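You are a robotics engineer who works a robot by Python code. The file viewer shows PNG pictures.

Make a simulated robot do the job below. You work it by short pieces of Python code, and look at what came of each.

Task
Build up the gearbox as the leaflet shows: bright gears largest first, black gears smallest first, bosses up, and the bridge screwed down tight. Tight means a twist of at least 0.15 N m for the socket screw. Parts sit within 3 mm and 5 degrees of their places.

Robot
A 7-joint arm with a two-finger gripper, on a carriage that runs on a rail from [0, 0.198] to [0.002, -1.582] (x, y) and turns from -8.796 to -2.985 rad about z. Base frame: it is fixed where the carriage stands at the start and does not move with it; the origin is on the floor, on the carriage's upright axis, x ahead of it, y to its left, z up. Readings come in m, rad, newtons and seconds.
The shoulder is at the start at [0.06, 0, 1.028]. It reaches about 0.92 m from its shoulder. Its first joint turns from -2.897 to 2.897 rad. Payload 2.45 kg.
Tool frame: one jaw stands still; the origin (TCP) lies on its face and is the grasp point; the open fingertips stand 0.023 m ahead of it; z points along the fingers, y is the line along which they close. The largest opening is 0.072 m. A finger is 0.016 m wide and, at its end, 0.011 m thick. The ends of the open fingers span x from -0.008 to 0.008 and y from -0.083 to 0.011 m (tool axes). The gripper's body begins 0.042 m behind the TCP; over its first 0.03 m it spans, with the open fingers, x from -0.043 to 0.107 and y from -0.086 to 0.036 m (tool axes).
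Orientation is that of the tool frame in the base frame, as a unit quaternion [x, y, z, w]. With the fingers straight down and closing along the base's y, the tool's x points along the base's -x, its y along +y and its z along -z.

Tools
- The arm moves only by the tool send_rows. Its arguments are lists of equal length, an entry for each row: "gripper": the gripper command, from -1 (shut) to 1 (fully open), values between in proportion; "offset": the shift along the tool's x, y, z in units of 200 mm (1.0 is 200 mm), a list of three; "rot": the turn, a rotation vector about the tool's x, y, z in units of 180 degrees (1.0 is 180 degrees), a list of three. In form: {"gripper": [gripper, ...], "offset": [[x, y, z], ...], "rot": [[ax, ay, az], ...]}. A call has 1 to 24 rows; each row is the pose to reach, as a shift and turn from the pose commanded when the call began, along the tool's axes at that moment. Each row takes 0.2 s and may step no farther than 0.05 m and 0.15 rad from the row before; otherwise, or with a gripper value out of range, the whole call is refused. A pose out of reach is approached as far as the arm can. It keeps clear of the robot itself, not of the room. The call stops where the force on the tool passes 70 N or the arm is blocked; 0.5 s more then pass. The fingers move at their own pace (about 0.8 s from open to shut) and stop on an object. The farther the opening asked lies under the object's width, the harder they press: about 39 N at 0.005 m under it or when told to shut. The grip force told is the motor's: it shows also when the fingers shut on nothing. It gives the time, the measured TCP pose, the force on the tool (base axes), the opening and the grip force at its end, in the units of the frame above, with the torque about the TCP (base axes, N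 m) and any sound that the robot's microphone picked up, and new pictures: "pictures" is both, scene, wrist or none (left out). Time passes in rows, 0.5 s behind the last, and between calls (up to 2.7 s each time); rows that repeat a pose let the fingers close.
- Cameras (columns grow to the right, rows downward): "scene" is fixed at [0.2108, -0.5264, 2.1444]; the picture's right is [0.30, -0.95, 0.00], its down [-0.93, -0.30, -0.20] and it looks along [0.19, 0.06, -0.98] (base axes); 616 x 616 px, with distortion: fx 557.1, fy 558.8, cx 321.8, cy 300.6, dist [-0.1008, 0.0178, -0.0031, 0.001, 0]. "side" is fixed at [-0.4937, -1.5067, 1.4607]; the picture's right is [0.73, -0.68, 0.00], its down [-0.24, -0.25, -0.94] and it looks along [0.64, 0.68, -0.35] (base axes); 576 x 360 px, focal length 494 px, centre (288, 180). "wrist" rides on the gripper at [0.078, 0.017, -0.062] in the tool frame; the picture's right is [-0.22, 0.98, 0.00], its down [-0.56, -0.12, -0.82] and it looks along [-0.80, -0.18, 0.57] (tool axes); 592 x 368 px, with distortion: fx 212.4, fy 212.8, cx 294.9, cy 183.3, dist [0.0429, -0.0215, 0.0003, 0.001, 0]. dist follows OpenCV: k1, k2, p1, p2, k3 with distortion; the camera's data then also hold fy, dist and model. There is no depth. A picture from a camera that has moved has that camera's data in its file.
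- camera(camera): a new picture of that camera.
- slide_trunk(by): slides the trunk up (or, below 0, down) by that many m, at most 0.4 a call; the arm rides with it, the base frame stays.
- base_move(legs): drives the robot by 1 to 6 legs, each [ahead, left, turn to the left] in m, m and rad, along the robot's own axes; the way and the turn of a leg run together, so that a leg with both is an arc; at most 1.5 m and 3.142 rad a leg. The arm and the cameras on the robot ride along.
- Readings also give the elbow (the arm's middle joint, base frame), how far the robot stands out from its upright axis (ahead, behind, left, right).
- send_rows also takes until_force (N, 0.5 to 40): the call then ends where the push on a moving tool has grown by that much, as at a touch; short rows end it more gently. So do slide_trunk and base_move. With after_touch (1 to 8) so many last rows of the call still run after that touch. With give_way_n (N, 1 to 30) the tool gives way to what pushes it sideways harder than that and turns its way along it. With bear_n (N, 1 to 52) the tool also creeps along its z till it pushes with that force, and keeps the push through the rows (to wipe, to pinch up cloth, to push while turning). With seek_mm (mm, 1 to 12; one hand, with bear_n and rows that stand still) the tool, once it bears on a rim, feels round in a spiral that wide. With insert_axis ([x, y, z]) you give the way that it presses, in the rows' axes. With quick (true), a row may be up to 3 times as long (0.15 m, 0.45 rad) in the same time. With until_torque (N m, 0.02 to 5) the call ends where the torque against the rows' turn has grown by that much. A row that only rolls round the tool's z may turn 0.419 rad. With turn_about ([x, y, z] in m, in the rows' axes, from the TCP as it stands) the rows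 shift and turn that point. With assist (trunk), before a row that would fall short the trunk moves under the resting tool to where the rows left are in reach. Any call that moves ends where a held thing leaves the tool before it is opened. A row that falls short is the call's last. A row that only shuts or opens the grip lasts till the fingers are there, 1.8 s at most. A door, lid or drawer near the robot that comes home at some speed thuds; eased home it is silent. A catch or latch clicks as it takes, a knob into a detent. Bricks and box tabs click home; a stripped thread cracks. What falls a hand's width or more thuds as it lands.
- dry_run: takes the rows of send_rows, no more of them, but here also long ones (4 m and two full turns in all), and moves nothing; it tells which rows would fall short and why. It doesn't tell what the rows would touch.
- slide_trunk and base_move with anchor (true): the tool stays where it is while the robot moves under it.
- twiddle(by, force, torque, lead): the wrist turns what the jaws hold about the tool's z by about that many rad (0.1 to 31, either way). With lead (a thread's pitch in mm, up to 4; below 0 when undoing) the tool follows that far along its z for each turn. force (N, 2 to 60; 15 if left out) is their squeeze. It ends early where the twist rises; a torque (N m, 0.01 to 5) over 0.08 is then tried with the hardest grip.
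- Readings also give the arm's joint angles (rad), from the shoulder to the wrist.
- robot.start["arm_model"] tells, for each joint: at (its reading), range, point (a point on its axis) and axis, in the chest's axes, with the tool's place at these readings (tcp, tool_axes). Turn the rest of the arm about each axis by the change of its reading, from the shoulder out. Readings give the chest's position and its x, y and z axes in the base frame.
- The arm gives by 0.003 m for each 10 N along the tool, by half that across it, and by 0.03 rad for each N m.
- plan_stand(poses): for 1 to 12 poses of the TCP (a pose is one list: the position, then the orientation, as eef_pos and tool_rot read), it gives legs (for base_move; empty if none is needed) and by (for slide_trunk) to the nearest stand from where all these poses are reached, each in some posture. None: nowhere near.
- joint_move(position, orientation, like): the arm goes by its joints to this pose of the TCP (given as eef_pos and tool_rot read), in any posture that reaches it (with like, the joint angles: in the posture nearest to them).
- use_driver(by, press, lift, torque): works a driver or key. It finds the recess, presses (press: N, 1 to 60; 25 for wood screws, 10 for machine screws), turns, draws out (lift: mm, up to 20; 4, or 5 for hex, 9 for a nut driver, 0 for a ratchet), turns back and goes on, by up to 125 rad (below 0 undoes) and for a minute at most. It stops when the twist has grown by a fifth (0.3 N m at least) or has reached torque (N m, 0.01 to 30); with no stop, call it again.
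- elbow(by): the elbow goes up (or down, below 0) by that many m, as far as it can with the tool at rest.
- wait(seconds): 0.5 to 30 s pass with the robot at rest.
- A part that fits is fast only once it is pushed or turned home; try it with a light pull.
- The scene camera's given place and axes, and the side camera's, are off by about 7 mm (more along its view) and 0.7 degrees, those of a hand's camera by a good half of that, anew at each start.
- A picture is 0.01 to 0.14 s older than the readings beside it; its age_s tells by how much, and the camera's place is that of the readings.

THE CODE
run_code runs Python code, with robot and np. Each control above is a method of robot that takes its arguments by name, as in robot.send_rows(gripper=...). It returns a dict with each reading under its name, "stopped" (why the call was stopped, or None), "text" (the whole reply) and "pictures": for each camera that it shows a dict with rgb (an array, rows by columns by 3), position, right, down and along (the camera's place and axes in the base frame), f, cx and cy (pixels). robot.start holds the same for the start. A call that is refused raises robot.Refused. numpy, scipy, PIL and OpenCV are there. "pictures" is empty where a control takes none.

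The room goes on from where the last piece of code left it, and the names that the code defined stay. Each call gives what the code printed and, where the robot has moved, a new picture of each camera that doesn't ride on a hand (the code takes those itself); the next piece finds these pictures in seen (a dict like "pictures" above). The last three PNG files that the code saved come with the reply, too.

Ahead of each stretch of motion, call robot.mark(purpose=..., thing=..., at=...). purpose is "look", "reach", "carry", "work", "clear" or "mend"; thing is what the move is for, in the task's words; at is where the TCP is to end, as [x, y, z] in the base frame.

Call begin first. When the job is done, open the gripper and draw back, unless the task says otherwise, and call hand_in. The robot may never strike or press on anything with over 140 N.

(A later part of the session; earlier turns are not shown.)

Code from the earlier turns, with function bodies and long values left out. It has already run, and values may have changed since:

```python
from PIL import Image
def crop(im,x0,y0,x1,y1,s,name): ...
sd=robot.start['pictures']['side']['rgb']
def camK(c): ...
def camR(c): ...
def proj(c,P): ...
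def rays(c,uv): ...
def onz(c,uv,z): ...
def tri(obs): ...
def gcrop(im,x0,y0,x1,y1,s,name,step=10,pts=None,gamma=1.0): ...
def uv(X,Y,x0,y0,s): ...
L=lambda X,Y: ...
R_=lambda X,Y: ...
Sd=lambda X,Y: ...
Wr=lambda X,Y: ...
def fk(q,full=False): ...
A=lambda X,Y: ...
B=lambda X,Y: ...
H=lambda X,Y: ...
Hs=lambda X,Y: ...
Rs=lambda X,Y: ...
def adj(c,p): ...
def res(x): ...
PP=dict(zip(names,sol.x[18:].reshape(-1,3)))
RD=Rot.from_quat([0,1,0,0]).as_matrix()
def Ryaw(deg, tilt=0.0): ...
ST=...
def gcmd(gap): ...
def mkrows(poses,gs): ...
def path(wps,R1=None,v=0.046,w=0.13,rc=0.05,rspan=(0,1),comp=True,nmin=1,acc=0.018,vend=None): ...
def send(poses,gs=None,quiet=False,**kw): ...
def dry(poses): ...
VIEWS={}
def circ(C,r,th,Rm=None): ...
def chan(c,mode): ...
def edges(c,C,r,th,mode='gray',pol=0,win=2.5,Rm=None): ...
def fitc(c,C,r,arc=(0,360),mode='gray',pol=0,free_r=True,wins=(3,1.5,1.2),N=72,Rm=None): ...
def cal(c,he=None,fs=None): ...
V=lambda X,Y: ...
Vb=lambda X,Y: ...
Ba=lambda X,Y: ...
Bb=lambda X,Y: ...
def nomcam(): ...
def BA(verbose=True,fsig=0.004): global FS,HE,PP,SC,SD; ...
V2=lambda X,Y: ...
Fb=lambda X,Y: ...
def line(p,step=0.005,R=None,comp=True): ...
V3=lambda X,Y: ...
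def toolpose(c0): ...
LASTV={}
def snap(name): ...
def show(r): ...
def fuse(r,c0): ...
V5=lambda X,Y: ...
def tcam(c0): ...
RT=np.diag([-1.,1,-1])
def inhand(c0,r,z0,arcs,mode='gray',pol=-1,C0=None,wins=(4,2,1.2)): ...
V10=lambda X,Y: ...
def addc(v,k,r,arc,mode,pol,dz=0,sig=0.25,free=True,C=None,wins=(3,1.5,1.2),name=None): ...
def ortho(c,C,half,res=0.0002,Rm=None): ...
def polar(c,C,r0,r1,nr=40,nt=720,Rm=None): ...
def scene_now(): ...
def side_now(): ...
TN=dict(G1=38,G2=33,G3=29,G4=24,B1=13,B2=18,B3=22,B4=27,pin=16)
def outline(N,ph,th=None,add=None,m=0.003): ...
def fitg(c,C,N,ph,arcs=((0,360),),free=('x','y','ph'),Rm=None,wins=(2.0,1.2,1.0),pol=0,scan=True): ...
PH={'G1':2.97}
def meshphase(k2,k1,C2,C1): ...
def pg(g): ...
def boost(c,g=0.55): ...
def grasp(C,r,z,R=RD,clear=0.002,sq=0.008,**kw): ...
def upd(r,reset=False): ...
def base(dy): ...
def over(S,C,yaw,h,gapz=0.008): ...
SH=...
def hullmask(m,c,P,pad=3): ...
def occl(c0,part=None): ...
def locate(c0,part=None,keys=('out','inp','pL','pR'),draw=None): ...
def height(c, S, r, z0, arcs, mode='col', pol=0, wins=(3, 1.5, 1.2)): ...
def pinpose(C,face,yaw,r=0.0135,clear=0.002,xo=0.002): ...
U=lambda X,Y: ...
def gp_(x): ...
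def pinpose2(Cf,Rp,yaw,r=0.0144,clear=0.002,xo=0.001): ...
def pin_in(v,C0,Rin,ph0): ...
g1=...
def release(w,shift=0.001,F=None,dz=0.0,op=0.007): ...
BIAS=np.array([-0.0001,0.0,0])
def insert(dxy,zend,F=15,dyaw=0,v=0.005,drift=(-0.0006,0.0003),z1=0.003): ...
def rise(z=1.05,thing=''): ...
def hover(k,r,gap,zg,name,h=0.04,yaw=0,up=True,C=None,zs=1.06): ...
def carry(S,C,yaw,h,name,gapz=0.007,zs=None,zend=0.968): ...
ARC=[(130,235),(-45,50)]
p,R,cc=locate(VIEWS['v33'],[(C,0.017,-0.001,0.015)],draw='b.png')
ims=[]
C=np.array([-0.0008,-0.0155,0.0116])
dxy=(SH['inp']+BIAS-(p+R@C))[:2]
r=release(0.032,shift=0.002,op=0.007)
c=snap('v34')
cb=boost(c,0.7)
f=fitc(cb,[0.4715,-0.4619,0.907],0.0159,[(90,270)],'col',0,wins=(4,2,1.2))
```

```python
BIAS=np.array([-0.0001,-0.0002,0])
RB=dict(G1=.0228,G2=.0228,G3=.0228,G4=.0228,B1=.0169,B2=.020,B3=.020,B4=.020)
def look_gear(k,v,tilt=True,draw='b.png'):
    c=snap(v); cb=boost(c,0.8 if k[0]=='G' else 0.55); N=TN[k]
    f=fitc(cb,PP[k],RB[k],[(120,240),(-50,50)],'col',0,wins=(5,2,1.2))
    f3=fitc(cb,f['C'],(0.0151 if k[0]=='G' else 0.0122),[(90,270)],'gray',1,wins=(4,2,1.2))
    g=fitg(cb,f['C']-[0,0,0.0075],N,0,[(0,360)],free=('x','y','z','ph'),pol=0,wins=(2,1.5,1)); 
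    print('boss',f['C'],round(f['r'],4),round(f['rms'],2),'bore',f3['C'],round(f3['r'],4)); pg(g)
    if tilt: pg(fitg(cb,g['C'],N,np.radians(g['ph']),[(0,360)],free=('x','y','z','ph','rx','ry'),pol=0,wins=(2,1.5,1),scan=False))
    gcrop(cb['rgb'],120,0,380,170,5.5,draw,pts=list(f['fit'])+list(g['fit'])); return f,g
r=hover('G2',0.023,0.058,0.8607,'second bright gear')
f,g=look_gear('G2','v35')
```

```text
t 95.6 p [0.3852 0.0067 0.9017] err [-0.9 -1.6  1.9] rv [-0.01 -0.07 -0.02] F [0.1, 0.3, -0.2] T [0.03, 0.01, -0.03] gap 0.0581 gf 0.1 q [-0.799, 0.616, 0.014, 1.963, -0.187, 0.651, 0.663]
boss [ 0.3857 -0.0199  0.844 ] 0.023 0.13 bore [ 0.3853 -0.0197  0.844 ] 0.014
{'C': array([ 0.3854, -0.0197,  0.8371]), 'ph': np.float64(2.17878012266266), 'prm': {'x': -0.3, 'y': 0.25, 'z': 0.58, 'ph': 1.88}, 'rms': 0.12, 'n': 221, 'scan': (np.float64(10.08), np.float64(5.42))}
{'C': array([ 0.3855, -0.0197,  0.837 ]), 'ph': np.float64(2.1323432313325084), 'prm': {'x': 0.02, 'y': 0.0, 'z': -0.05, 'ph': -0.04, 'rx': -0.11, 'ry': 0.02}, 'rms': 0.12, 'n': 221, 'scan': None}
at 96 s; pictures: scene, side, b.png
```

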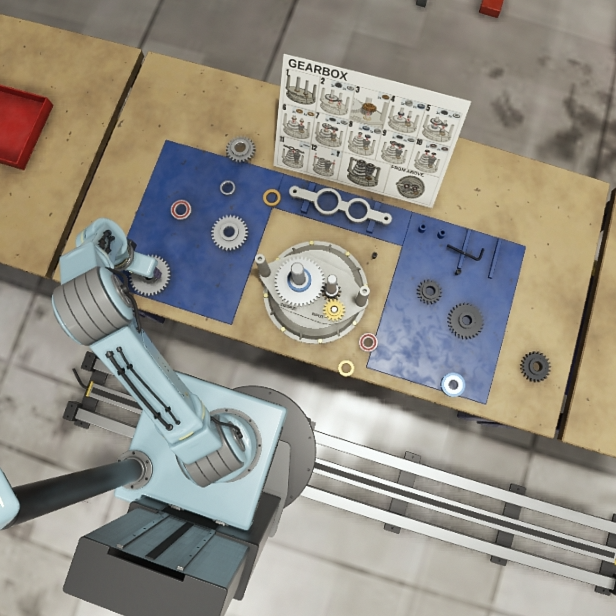

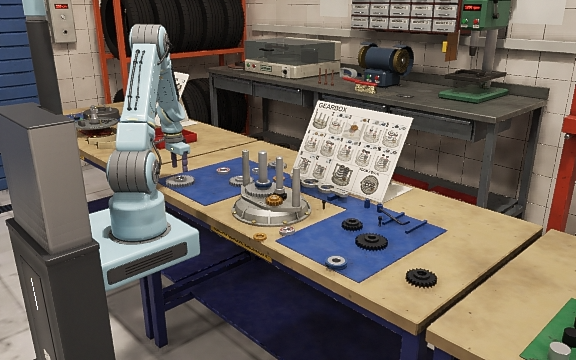

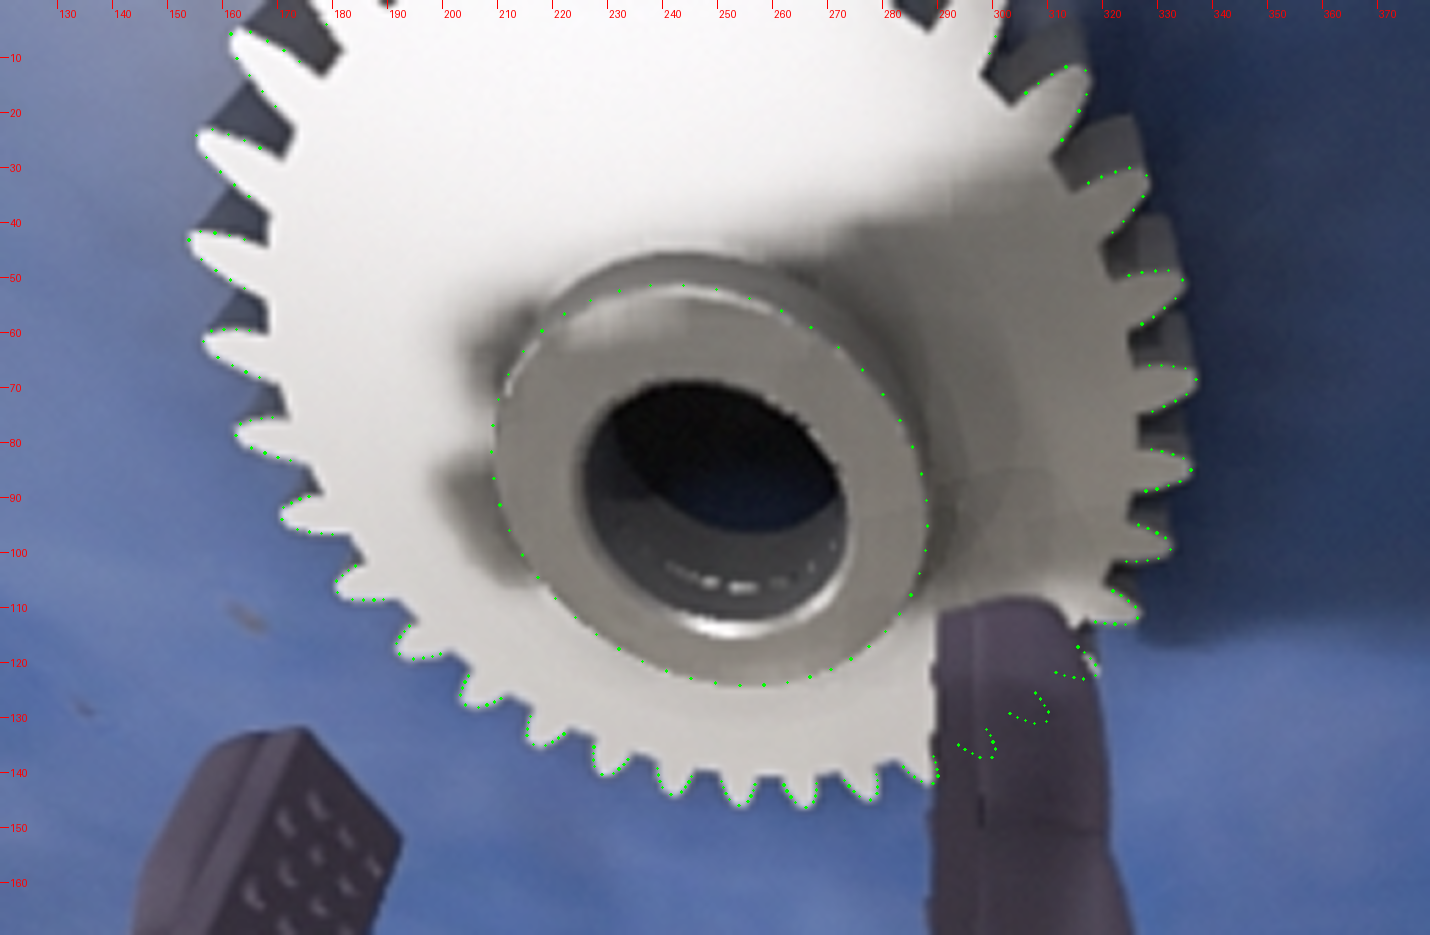

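```python
def gear_in(k,v,C0,ph0,draw=None):
    t=boost(tcam(VIEWS[v]),0.8 if k[0]=='G' else 0.55)
    arcs=[(105,258),(-62,62)] if TN[k]>22 else [(105,255)]
    g=fitg(t,C0,TN[k],np.radians(ph0),arcs,free=('x','y','z','ph'),pol=0,wins=(3,2,1.2,1),Rm=RT,scan=False); pg(g)
    f=fitc(t,g['C']-[0,0,0.0072],RB[k],[(-50,50)],'col',0,Rm=RT,free_r=False,wins=(2,1.2)); print('  boss far arc',f['C']+[0,0,0.0072],round(f['rms'],2))
    if draw: gcrop(t['rgb'],100,0,400,210,5,draw,pts=list(f['fit'])+list(g['fit']))
    return g
def grasp(C,r,z,R=RD,clear=0.002,hold=1):
    yv=R[:,1]; p=np.array([C[0],C[1],z])+yv*(r+clear)
    ps=path([p+[0,0,min(0.02,0.6*(ST['p'][2]-z))],p],R,rc=0.008,acc=0.008,vend=0.005,v=0.02,rspan=(0,0.6))
    p2=(ps[-1][0]-yv*(clear+0.0002),ps[-1][1]); g0=ST['g']
    return send(ps+[p2]*(2+hold),[g0]*len(ps)+[min(g0,gcmd(2*r+0.005))]+[-1]*(1+hold))
def yawof(R): return np.degrees(np.arctan2(-R[1,0],-R[0,0]))
r=grasp(g['C'],0.023,g['C'][2]+0.0240)
snap('v36'); gi=gear_in('G2','v36',[0,-0.0228,0.024],g['ph'],'a.png')
assert 0.041<r['finger_gap']<0.0456 and abs(gi['C'][0])<0.003
r=carry(SH['out']+BIAS,gi['C'],0,0.0135,'second bright gear',gapz=0.009)
assert not r['stopped']
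snap('v37'); gi=gear_in('G2','v37',gi['C'],gi['ph']); C=gi['C']
p,R,cc=locate(VIEWS['v37'],[(C,TN['G2']*0.0015+0.003,0,0.014),(C,0.023,-0.008,0)],draw='b.png')
dxy=(SH['out']+BIAS-(p+R@C))[:2]; print('part off',dxy*1000,'bottom above top',(p+R@C)[2]-0.0135-1.0065)
```

```text
t 97.9 p [0.3854 0.004  0.8599] err [-1.  -0.8  0.7] rv [-0.05 -0.03 -0.01] F [0.29, -1.78, 0.14] T [0.04, -0.02, 0.02] gap 0.0444 gf 38.2 q [-0.798, 0.698, 0.012, 1.979, -0.159, 0.539, 0.691]
{'C': array([ 0.0003, -0.0227,  0.0244]), 'ph': np.float64(2.041828240457394), 'prm': {'x': -0.26, 'y': 0.12, 'z': -0.37, 'ph': -0.12}, 'rms': 0.12, 'n': 186, 'scan': None}
  boss far arc [-0.0001 -0.023   0.0244] 0.06
t 101.9 p [ 0.4718 -0.3604  1.052 ] err [-0.8  0.  -0.6] rv [ 0.09 -0.05  0.  ] F [0.7, -0.5, -6.4] T [0.15, -0.03, -0.01] gap 0.0444 gf 38.3 q [-0.101, 0.255, -0.197, 2.012, -0.206, 1.026, -0.407]
{'C': array([ 0.0002, -0.0227,  0.0245]), 'ph': np.float64(2.0032739724967694), 'prm': {'x': 0.09, 'y': -0.03, 'z': -0.14, 'ph': -0.03}, 'rms': 0.12, 'n': 177, 'scan': None}
  boss far arc [-0.0004 -0.023   0.0245] 0.19
locate: shift mm [-0.01 -0.64  0.  ] rot [ 0.04  0.07 -0.09] [('inp', 42), ('inp', 11), ('pL', 74), ('pR', 90)] med px 0.14
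part off [-0.2022 -0.1882] bottom above top 0.007435594594019435
at 102 s; pictures: scene, side, a.png, b.png
```

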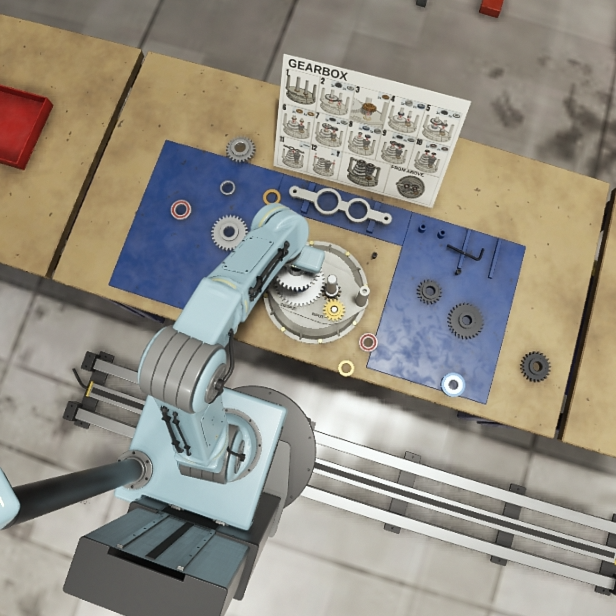

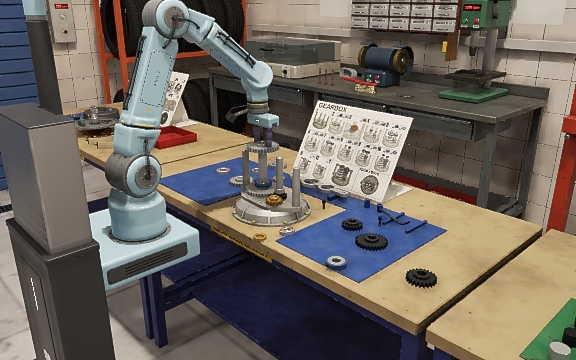

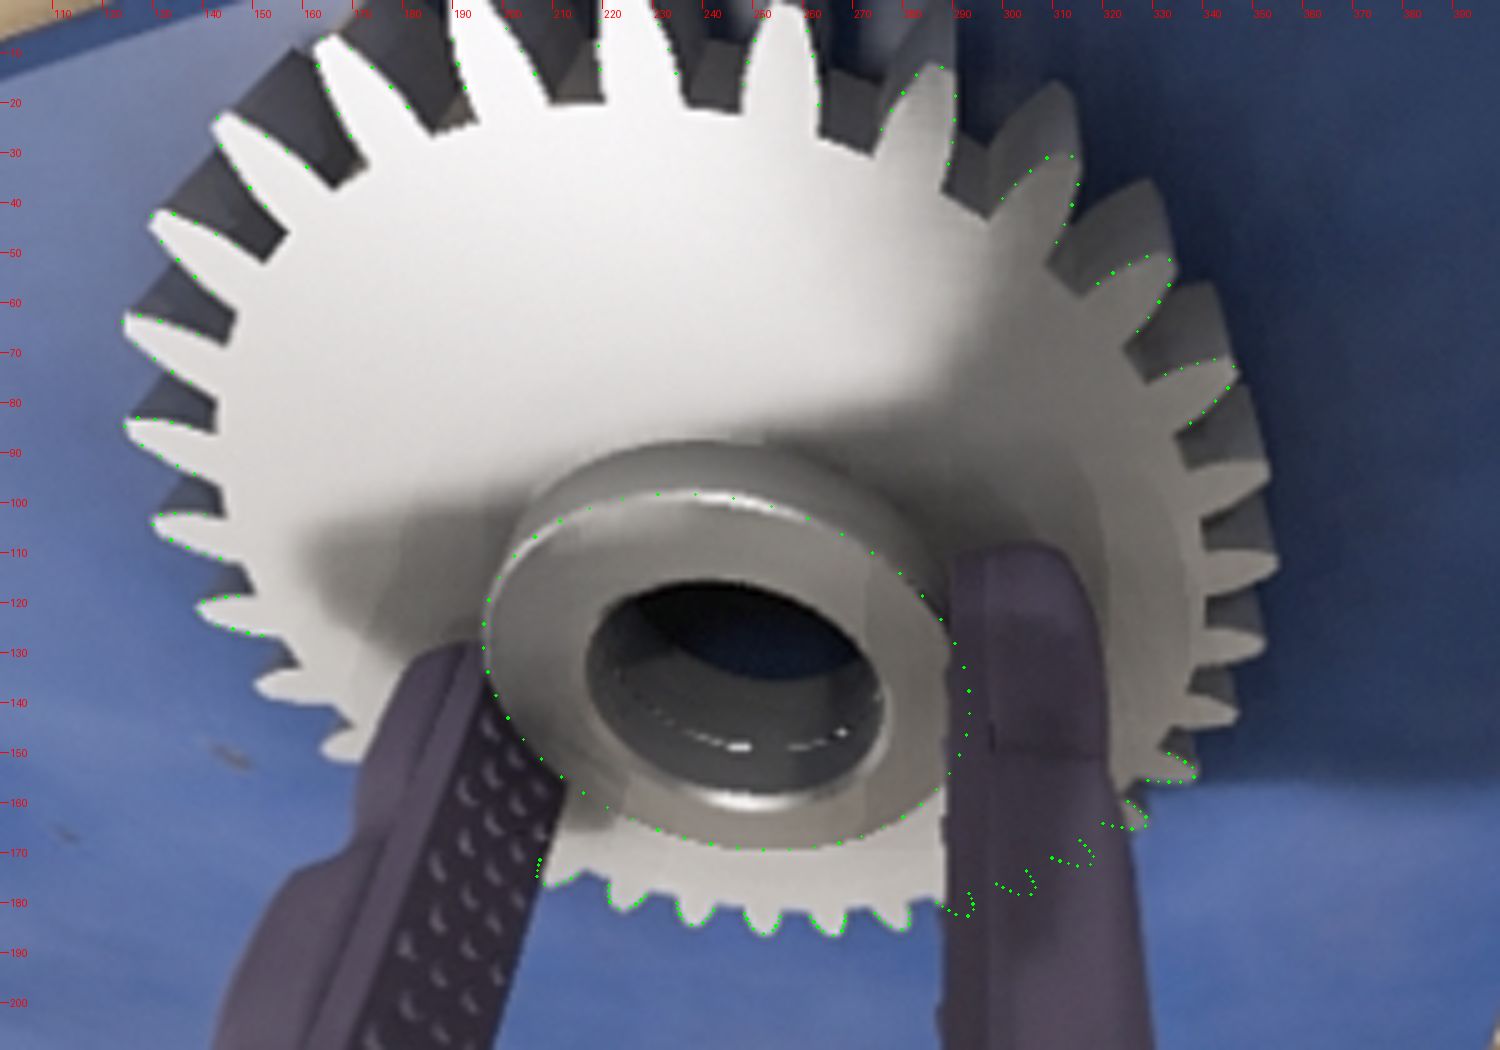

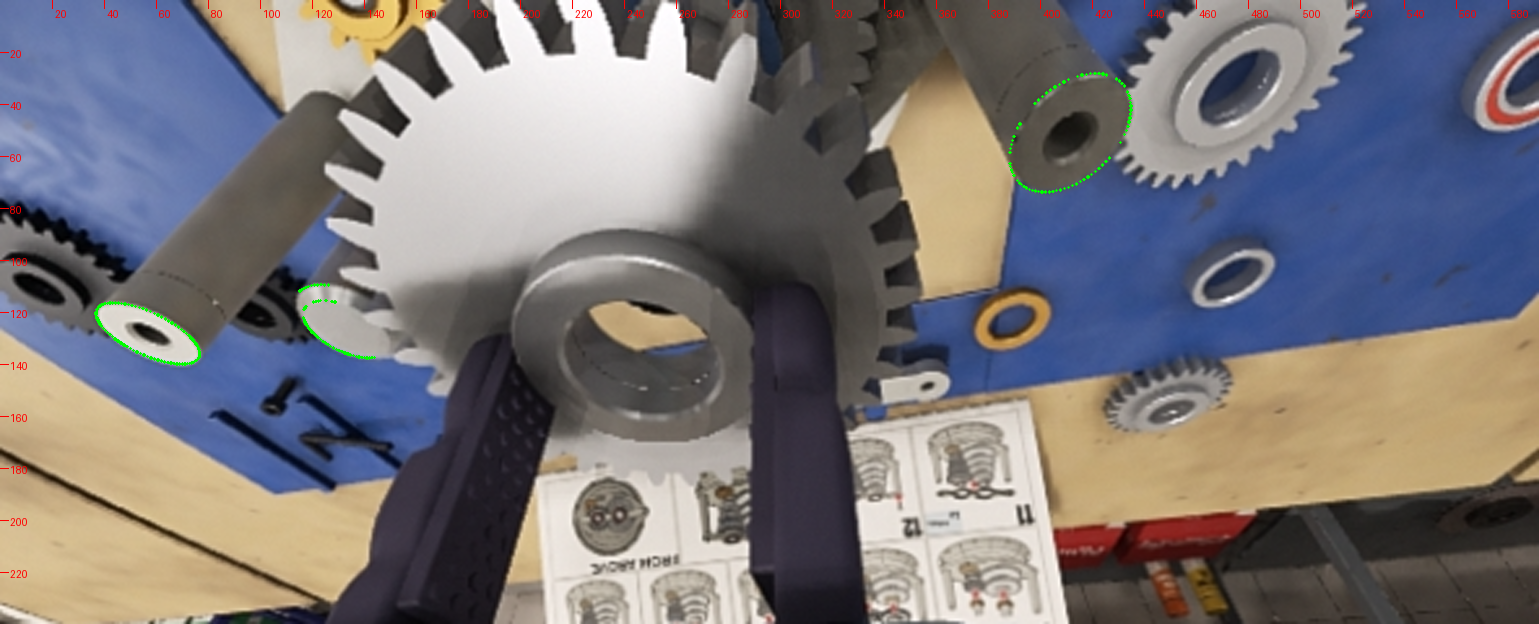

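```python
def seated(k,v,S,zf,ph0,arcs,draw='b.png',free=('x','y','z','ph')):
    c=snap(v); cb=boost(c,0.8 if k[0]=='G' else 0.55)
    g=fitg(cb,[S[0],S[1],zf],TN[k],np.radians(ph0),arcs,free=free,pol=0,wins=(3,2,1.2,1),scan=False); pg(g)
    gcrop(cb['rgb'],90,0,440,200,4.4,draw,pts=g['fit']); return g
r=insert(dxy,0.9672,drift=(-0.0004,0.0))
assert not r['stopped']
r=release(0.046,shift=0.002,op=0.007)
g=seated('G2','v38',SH['out'],0.9205,gi['ph'],[(45,290)])
```

```text
t 106.0 p [ 0.4719 -0.3608  0.9681] err [-0.1 -0.1  0.2] rv [ 0.07  0.03 -0.11] F [-0.1, 0.3, -8.0] T [0.17, 0.06, -0.02] gap 0.0444 gf 38.2 q [-0.11, 0.398, -0.215, 2.121, -0.052, 0.742, -0.387]
t 106.8 p [ 0.4713 -0.359   0.9688] err [-0.6 -0.4  1. ] rv [ 0.05  0.01 -0.15] F [-1.0, 0.0, -0.4] T [0.02, -0.01, 0.0] gap 0.0531 gf 0.0 q [-0.115, 0.396, -0.215, 2.121, -0.052, 0.74, -0.382]
{'C': array([ 0.4726, -0.3834,  0.9207]), 'ph': np.float64(1.8158795670740533), 'prm': {'x': 1.12, 'y': 0.28, 'z': 0.19, 'ph': -0.16}, 'rms': 0.37, 'n': 78, 'scan': None}
at 107 s; pictures: scene, side, b.png
```

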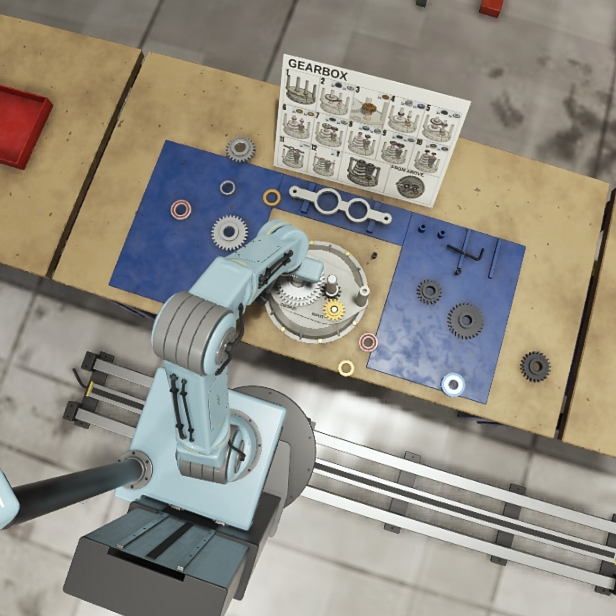

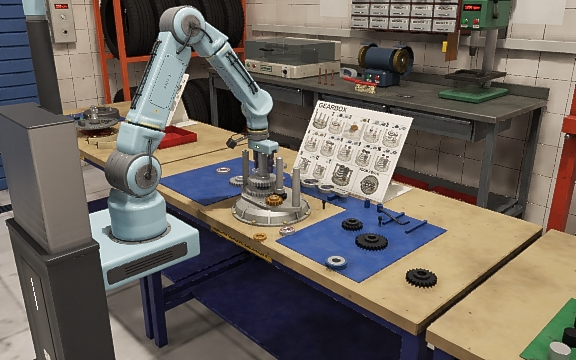

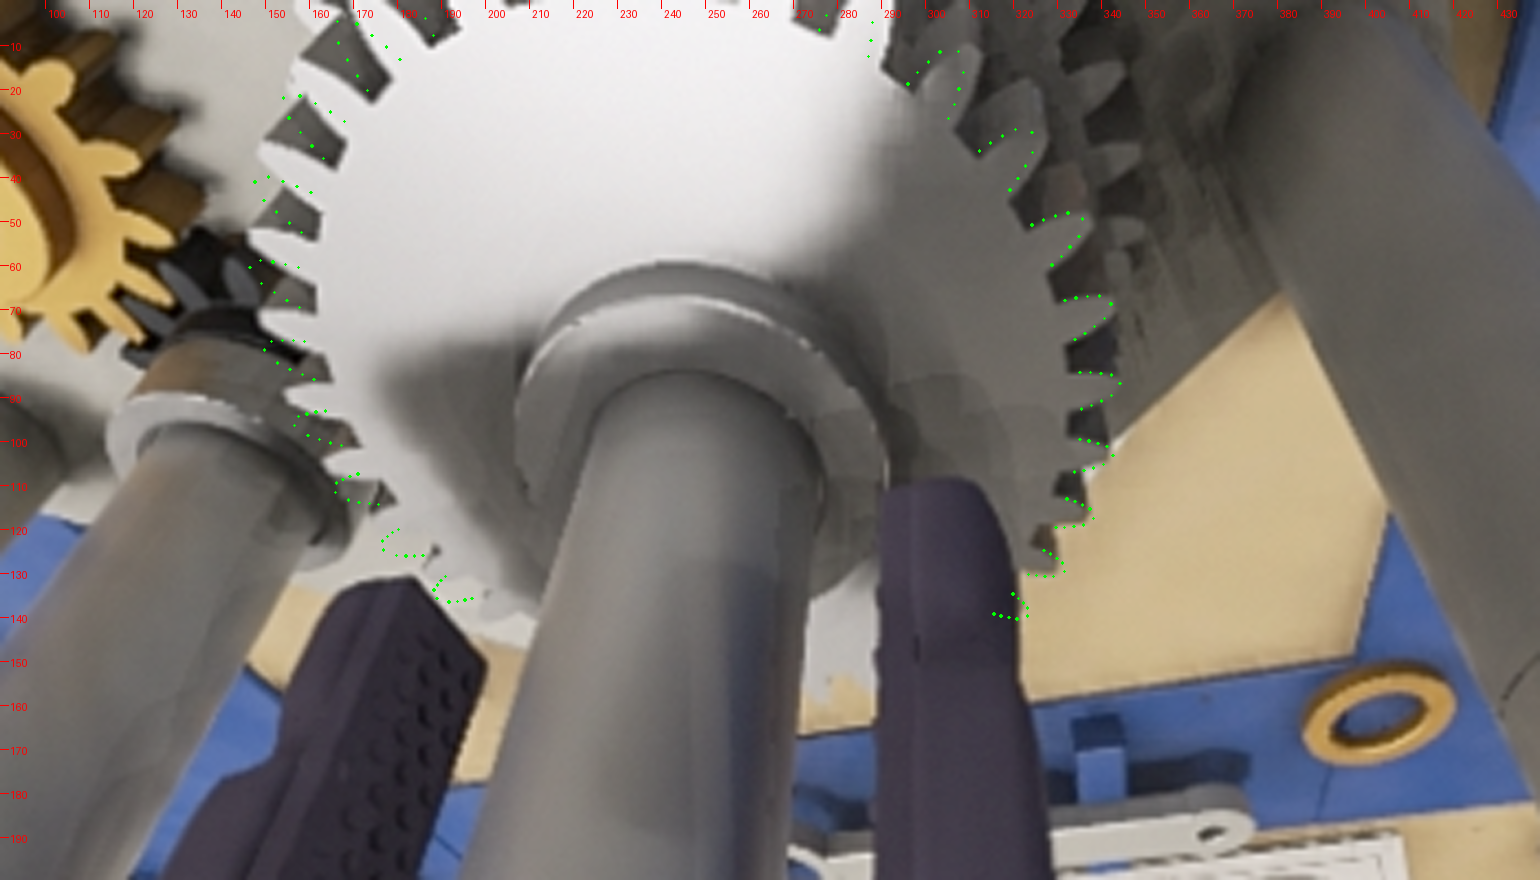

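```python
def multi(cb,k,S,zf,arcs,pol=-1,free=('x','y','z','ph')):
    best=None
    for dz in (-0.002,0,0.002):
        g=fitg(cb,[S[0],S[1],zf+dz],TN[k],0,arcs,free=free,pol=pol,wins=(3,2,1.5,1))
        g=fitg(cb,g['C'],TN[k],np.radians(g['ph']),arcs,free=free,pol=0,wins=(1.5,1),scan=False)
        if best is None or g['n']/(g['rms']+0.1)>best['n']/(best['rms']+0.1): best=g
    return best
def seated(k,v,S,zf,arcs,draw='b.png',free=('x','y','z','ph'),new=True,pol=-1):
    c=snap(v) if new else cal(VIEWS[v]); cb=boost(c,0.8 if k[0]=='G' else 0.55)
    g=multi(cb,k,S,zf,arcs,pol,free); pg(g)
    if draw: gcrop(cb['rgb'],90,0,440,200,4.4,draw,pts=g['fit'])
    return g
g=seated('G2','v38',SH['out'],0.9205,[(45,290)],new=False)
```

```text
{'C': array([ 0.4715, -0.3832,  0.9194]), 'ph': np.float64(-0.41496976686536247), 'prm': {'x': 0.02, 'y': -0.03, 'z': -0.06, 'ph': -0.01}, 'rms': 0.12, 'n': 144, 'scan': None}
at 107 s; pictures: b.png
```

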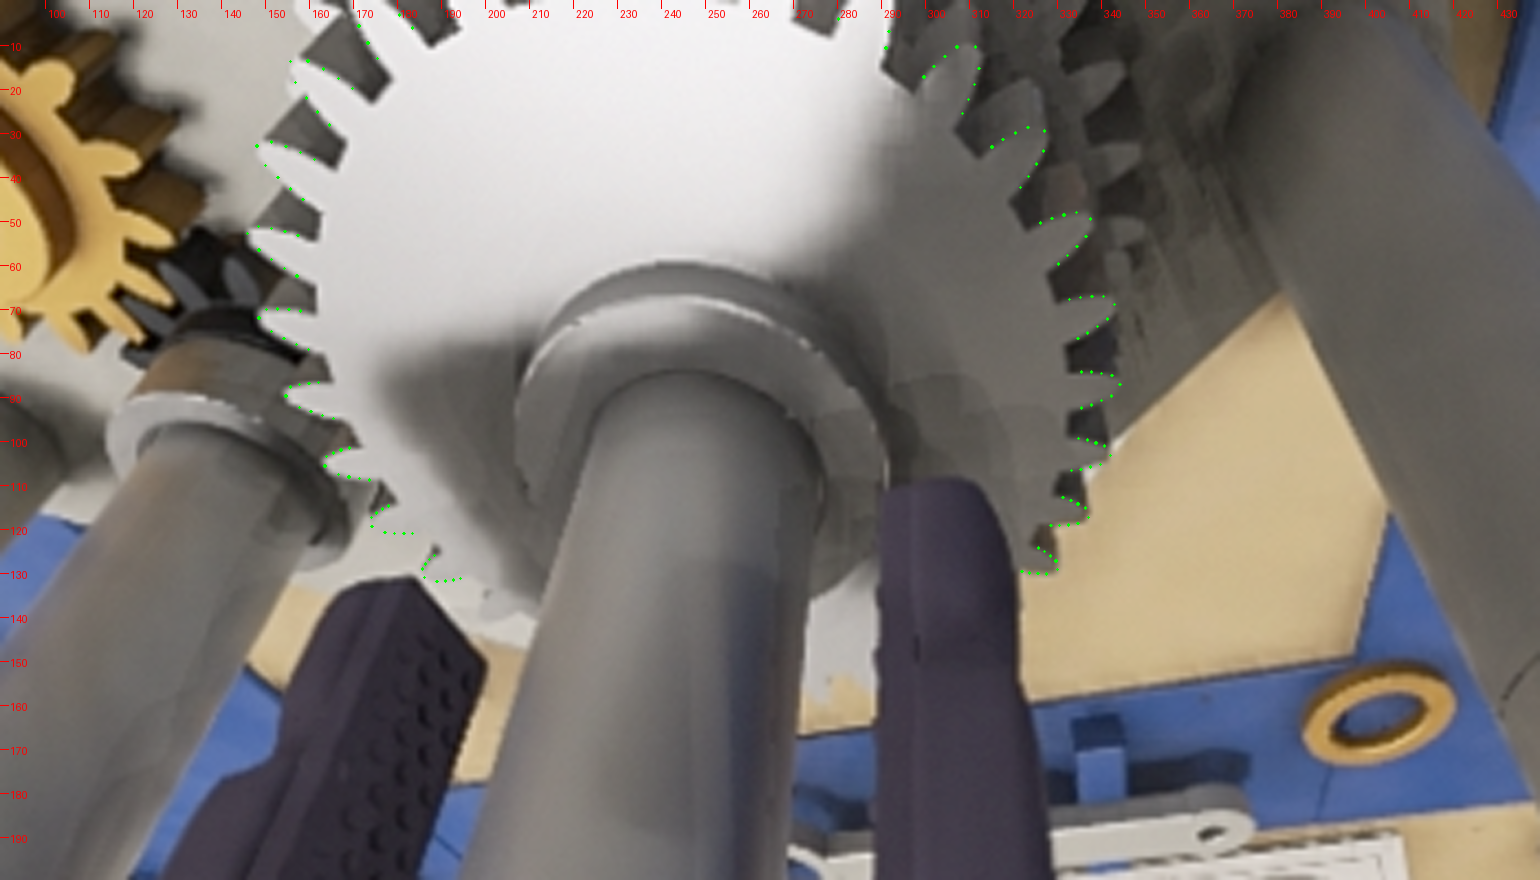

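```python
PH['G2']=-0.41; need=meshphase('B2','G2',SH['inp'],SH['out']); print('need',need)
r=hover('B2',0.020,0.052,0.8607,'second black gear')
f,g=look_gear('B2','v39')
```

```text
need 0.7121052631578664
t 110.1 p [ 0.5546 -0.6612  0.8962] err [ 0.3  1.8 -3.5] rv [-0.08  0.11 -0.12] F [0.5, -0.9, 0.3] T [0.0, 0.0, 0.01] gap 0.0514 gf 0.1 q [0.44, 0.855, -0.239, 1.475, -0.026, 0.983, -1.012]
boss [ 0.5527 -0.6861  0.844 ] 0.0197 0.18 bore [ 0.5525 -0.6858  0.844 ] 0.0111
{'C': array([ 0.5532, -0.6864,  0.8357]), 'ph': np.float64(0.4566976704406098), 'prm': {'x': 0.45, 'y': -0.28, 'z': -0.78, 'ph': 0.23}, 'rms': 0.14, 'n': 160, 'scan': (np.float64(6.35), np.float64(4.34))}
{'C': array([ 0.553 , -0.6864,  0.8359]), 'ph': np.float64(0.47707635002051596), 'prm': {'x': -0.11, 'y': 0.07, 'z': 0.2, 'ph': 0.01, 'rx': 0.07, 'ry': 0.05}, 'rms': 0.13, 'n': 160, 'scan': None}
at 110 s; pictures: scene, side, b.png
```

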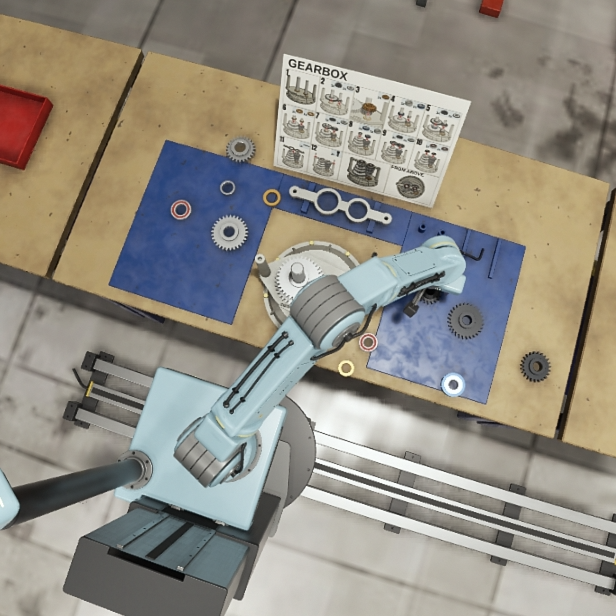

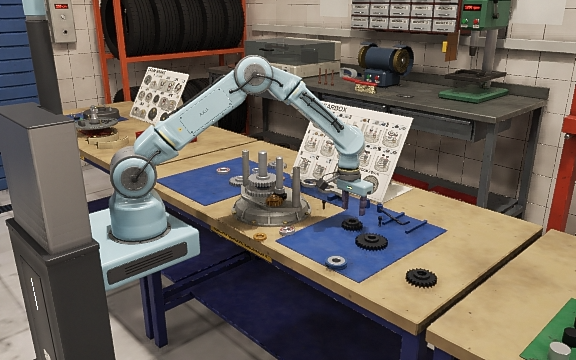

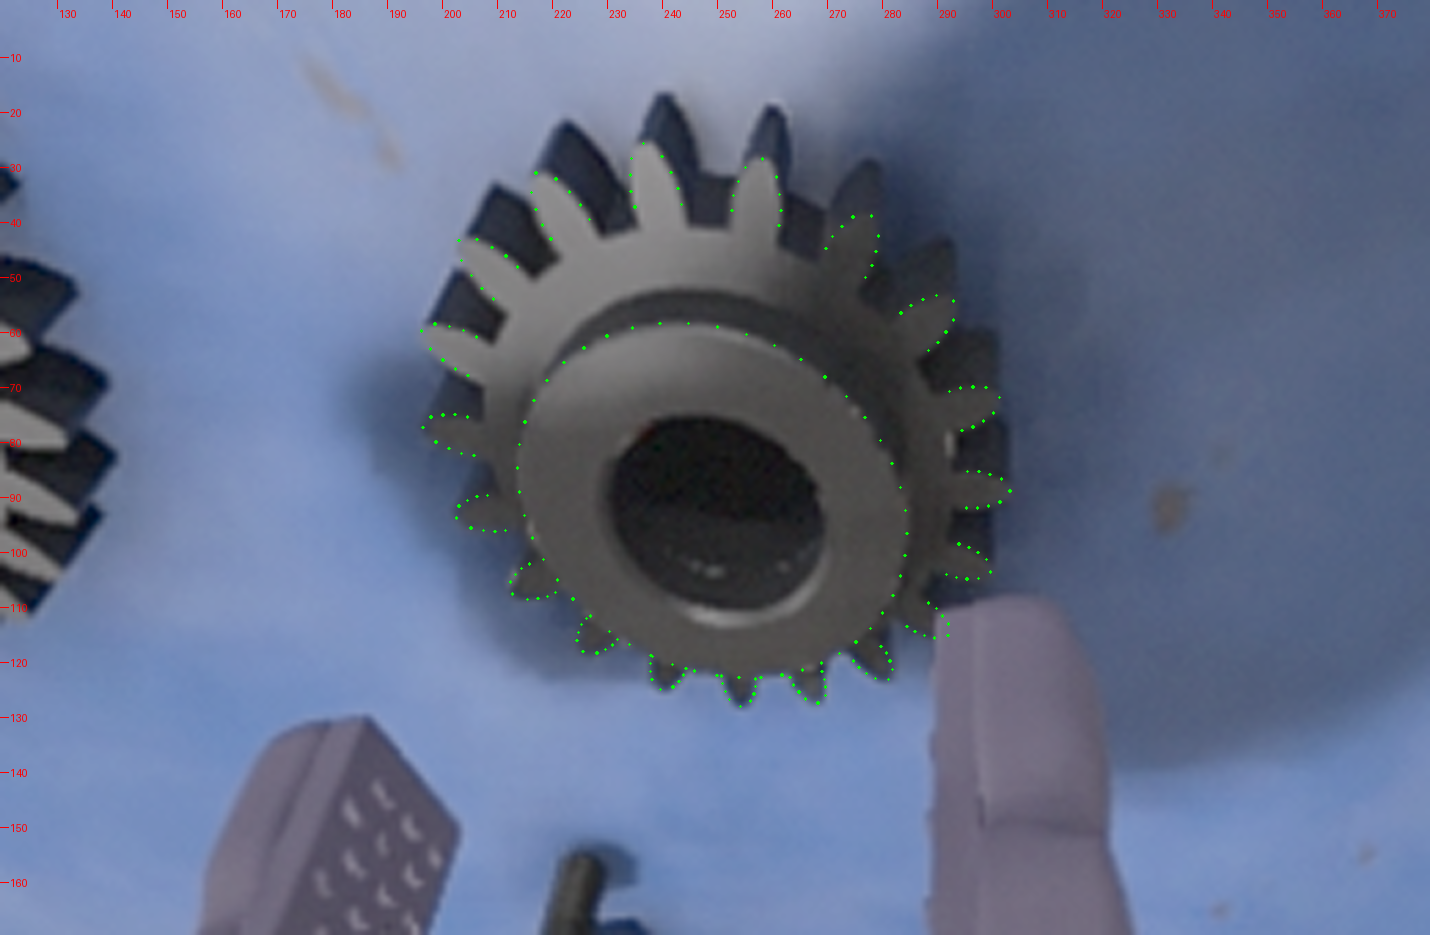

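```python
r=grasp(g['C'],0.020,g['C'][2]+0.0242)
snap('v40'); gi=gear_in('B2','v40',[0,-0.0198,0.0245],g['ph'],'a.png')
assert 0.035<r['finger_gap']<0.0396 and abs(gi['C'][0])<0.003
yaw=need+0.8-gi['ph']; print('yaw',yaw)
r=carry(SH['inp']+BIAS,gi['C'],yaw,0.0135,'second black gear',gapz=0.008)
assert not r['stopped']
snap('v41'); g2=gear_in('B2','v41',gi['C'],gi['ph']); C=gi['C']
p,R,cc=locate(VIEWS['v41'],[(C,TN['B2']*0.0015+0.003,0,0.014),(C,0.021,-0.008,0)],draw='b.png')
dxy=(SH['inp']+BIAS-(p+R@C))[:2]; print('part off',dxy*1000,'bottom above top',(p+R@C)[2]-0.0135-1.0065,'yaw',yawof(R))
g1=multi(boost(cc,0.8),'G2',SH['out'],0.9194,[(260,400)],pol=0,free=('x','y','ph')); pg(g1)
```

```text
t 112.5 p [ 0.5536 -0.6686  0.8628] err [ 0.8 -0.2 -0.6] rv [ 0.03 -0.1   0.11] F [-0.11, 0.04, 0.09] T [0.07, 0.02, 0.0] gap 0.0392 gf 38.2 q [0.468, 0.911, -0.215, 1.473, 0.005, 0.911, -1.019]
{'C': array([ 0.0008, -0.02  ,  0.0262]), 'ph': np.float64(0.17428236780926198), 'prm': {'x': -0.75, 'y': -0.21, 'z': -1.73, 'ph': -0.14}, 'rms': 0.14, 'n': 67, 'scan': None}
  boss far arc [ 0.0008 -0.0202  0.0262] 0.14
yaw 1.3378228953486044
t 114.2 p [ 0.5541 -0.6665  0.9557] err [0. 0. 0.] rv [-0.22 -0.28  0.26] F [-1.5, 0.3, 0.4] T [-0.07, -0.02, 0.01] gap 0.0001 gf 28.8 q [0.452, 0.778, -0.237, 1.426, -0.103, 1.121, -1.045]
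   > stopped in row 7: the held thing left the tool; the commanded pose is now the measured one
Traceback (most recent call last):
  File "code66", line 7, in <module>
    assert not r['stopped']
           ^^^^^^^^^^^^^^^^
AssertionError
at 114 s; pictures: scene, side, a.png
```

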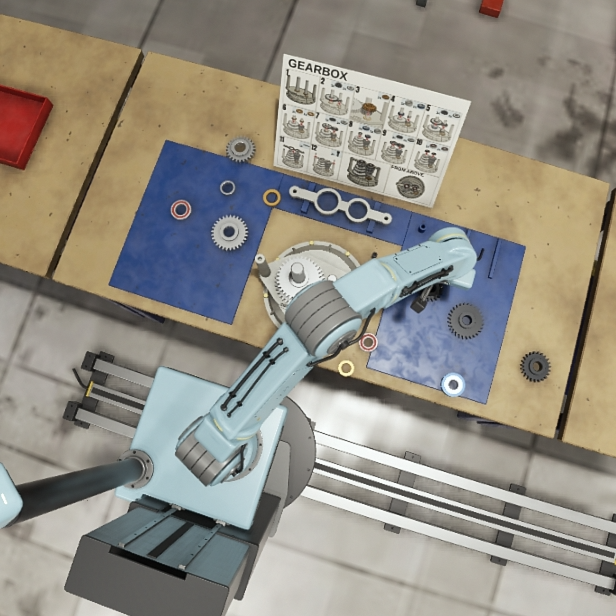

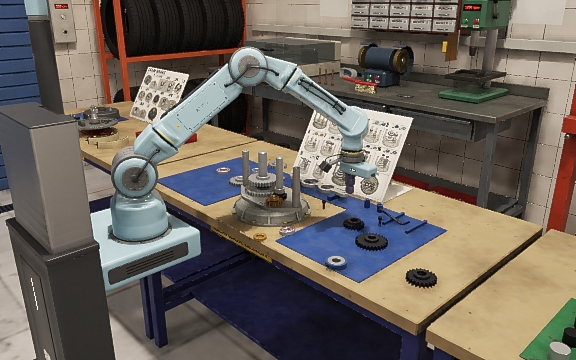

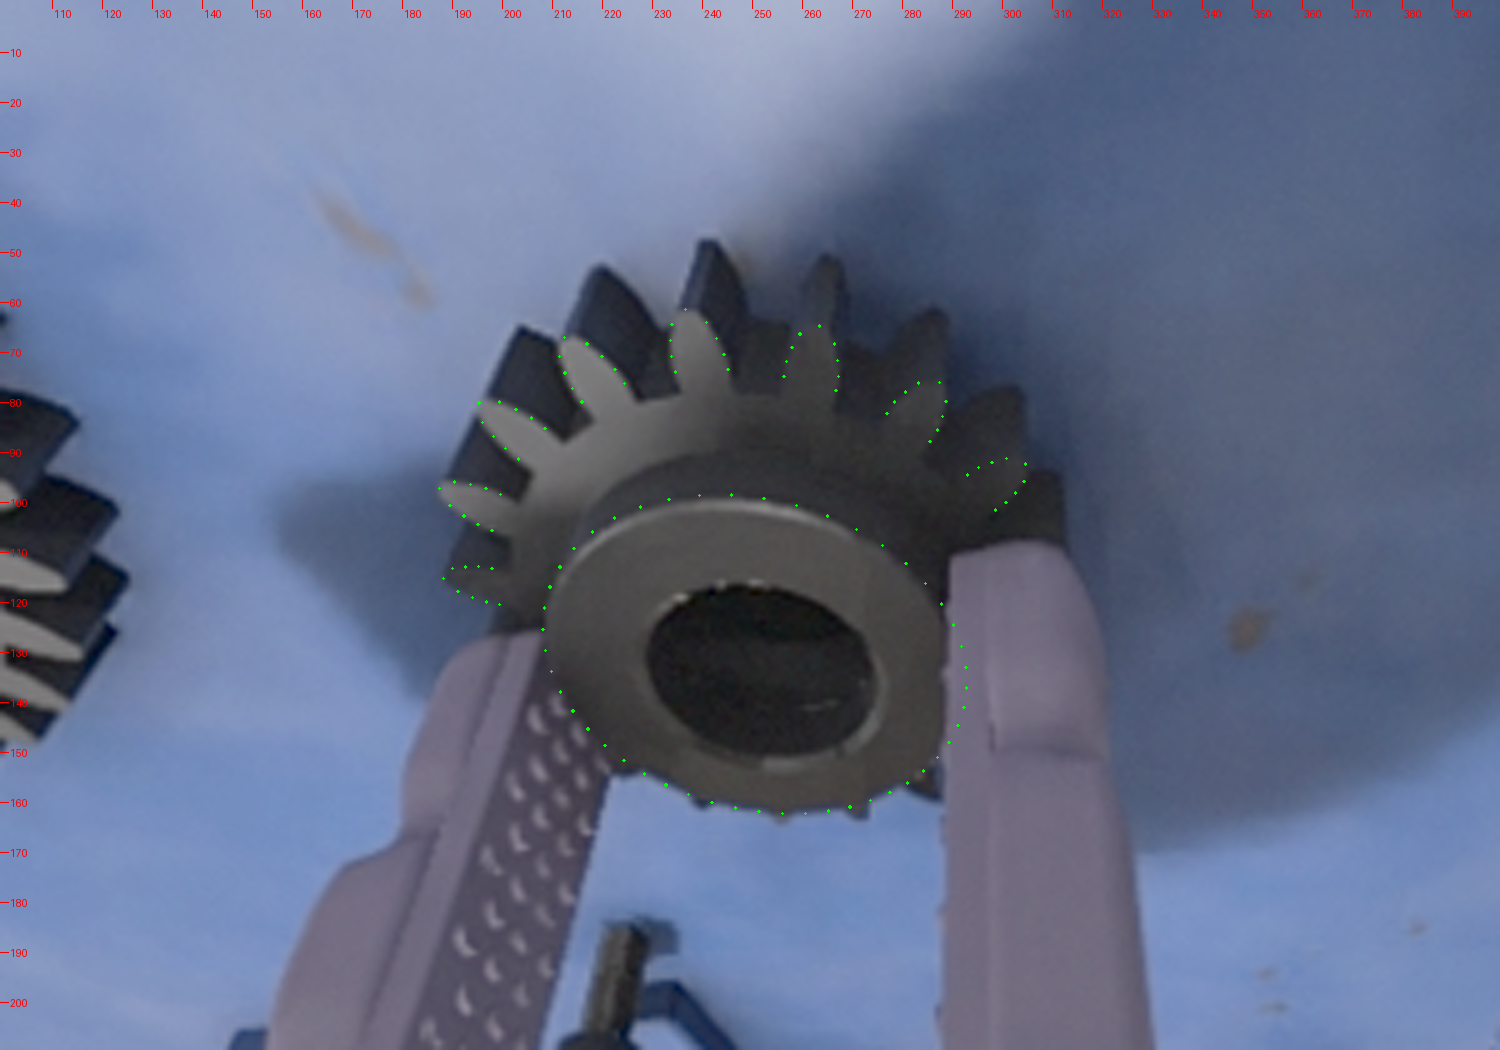

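```python
c0=robot.camera(camera='wrist')['pictures']['wrist']; VIEWS['v42']=LASTV['c']; VIEWS['v42']['rgb']=c0['rgb']
print(ST['last']['text']); print(toolpose(c0)[0],VIEWS['v42']['raw'])
c=cal(VIEWS['v42']); cb=boost(c,0.55)
g=multi(cb,'B2',[0.553,-0.6875],0.8365,[(0,360)],pol=0); pg(g)
gcrop(cb['rgb'],170,0,400,170,6,'b.png',pts=g['fit'])
sn=side_now(); Image.fromarray(np.hstack([np.array(gcrop(x,330,205,390,245,12,None)) for x in (sd,sn['rgb'])])).save('a.png')
```

```text
time_s: 114.2
eef_pos: [0.5528, -0.6667, 0.9557]
tool_rot: [-0.002, 1.0, -0.002, 0.003]
contact_force: [-1.5, 0.3, 0.4]
torque: [-0.07, -0.02, 0.01]
finger_gap: 0.0001
grip_force: 28.8
joint angles: [0.452, 0.778, -0.237, 1.426, -0.103, 1.121, -1.045]
elbow: [0.3375, -0.478, 1.2925]
joints allow a turn about the tool's z of: [5.585, -2.443]
trunk travel left (down, up): [-0.511, 0.079]
robot x, y, heading: [0.0011, -0.3334, -0.001]
stands out: [0.616, 0.228, 0.743, 1.457]
chest position: [0.0002, -0.3344, 1.028]
chest axes: [[1.0, 0.0014, 0.0012], [-0.0014, 1.0, -0.0006], [-0.0012, 0.0006, 1.0]]
stopped in row 7: the held thing left the tool; the commanded pose is now the measured one
[ 0.5551 -0.6665  0.9559] (array([ 0.5551, -0.6665,  0.9559]), array([ 0.5528, -0.6667,  0.9557]), array([ 0.5545, -0.6664,  0.9555]))
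{'C': array([ 0.5514, -0.685 ,  0.8439]), 'ph': np.float64(-8.230916181558987), 'prm': {'x': 0.57, 'y': 0.08, 'z': -1.55, 'ph': 0.04}, 'rms': 0.28, 'n': 60, 'scan': None}
at 114 s; pictures: b.png, a.png
```

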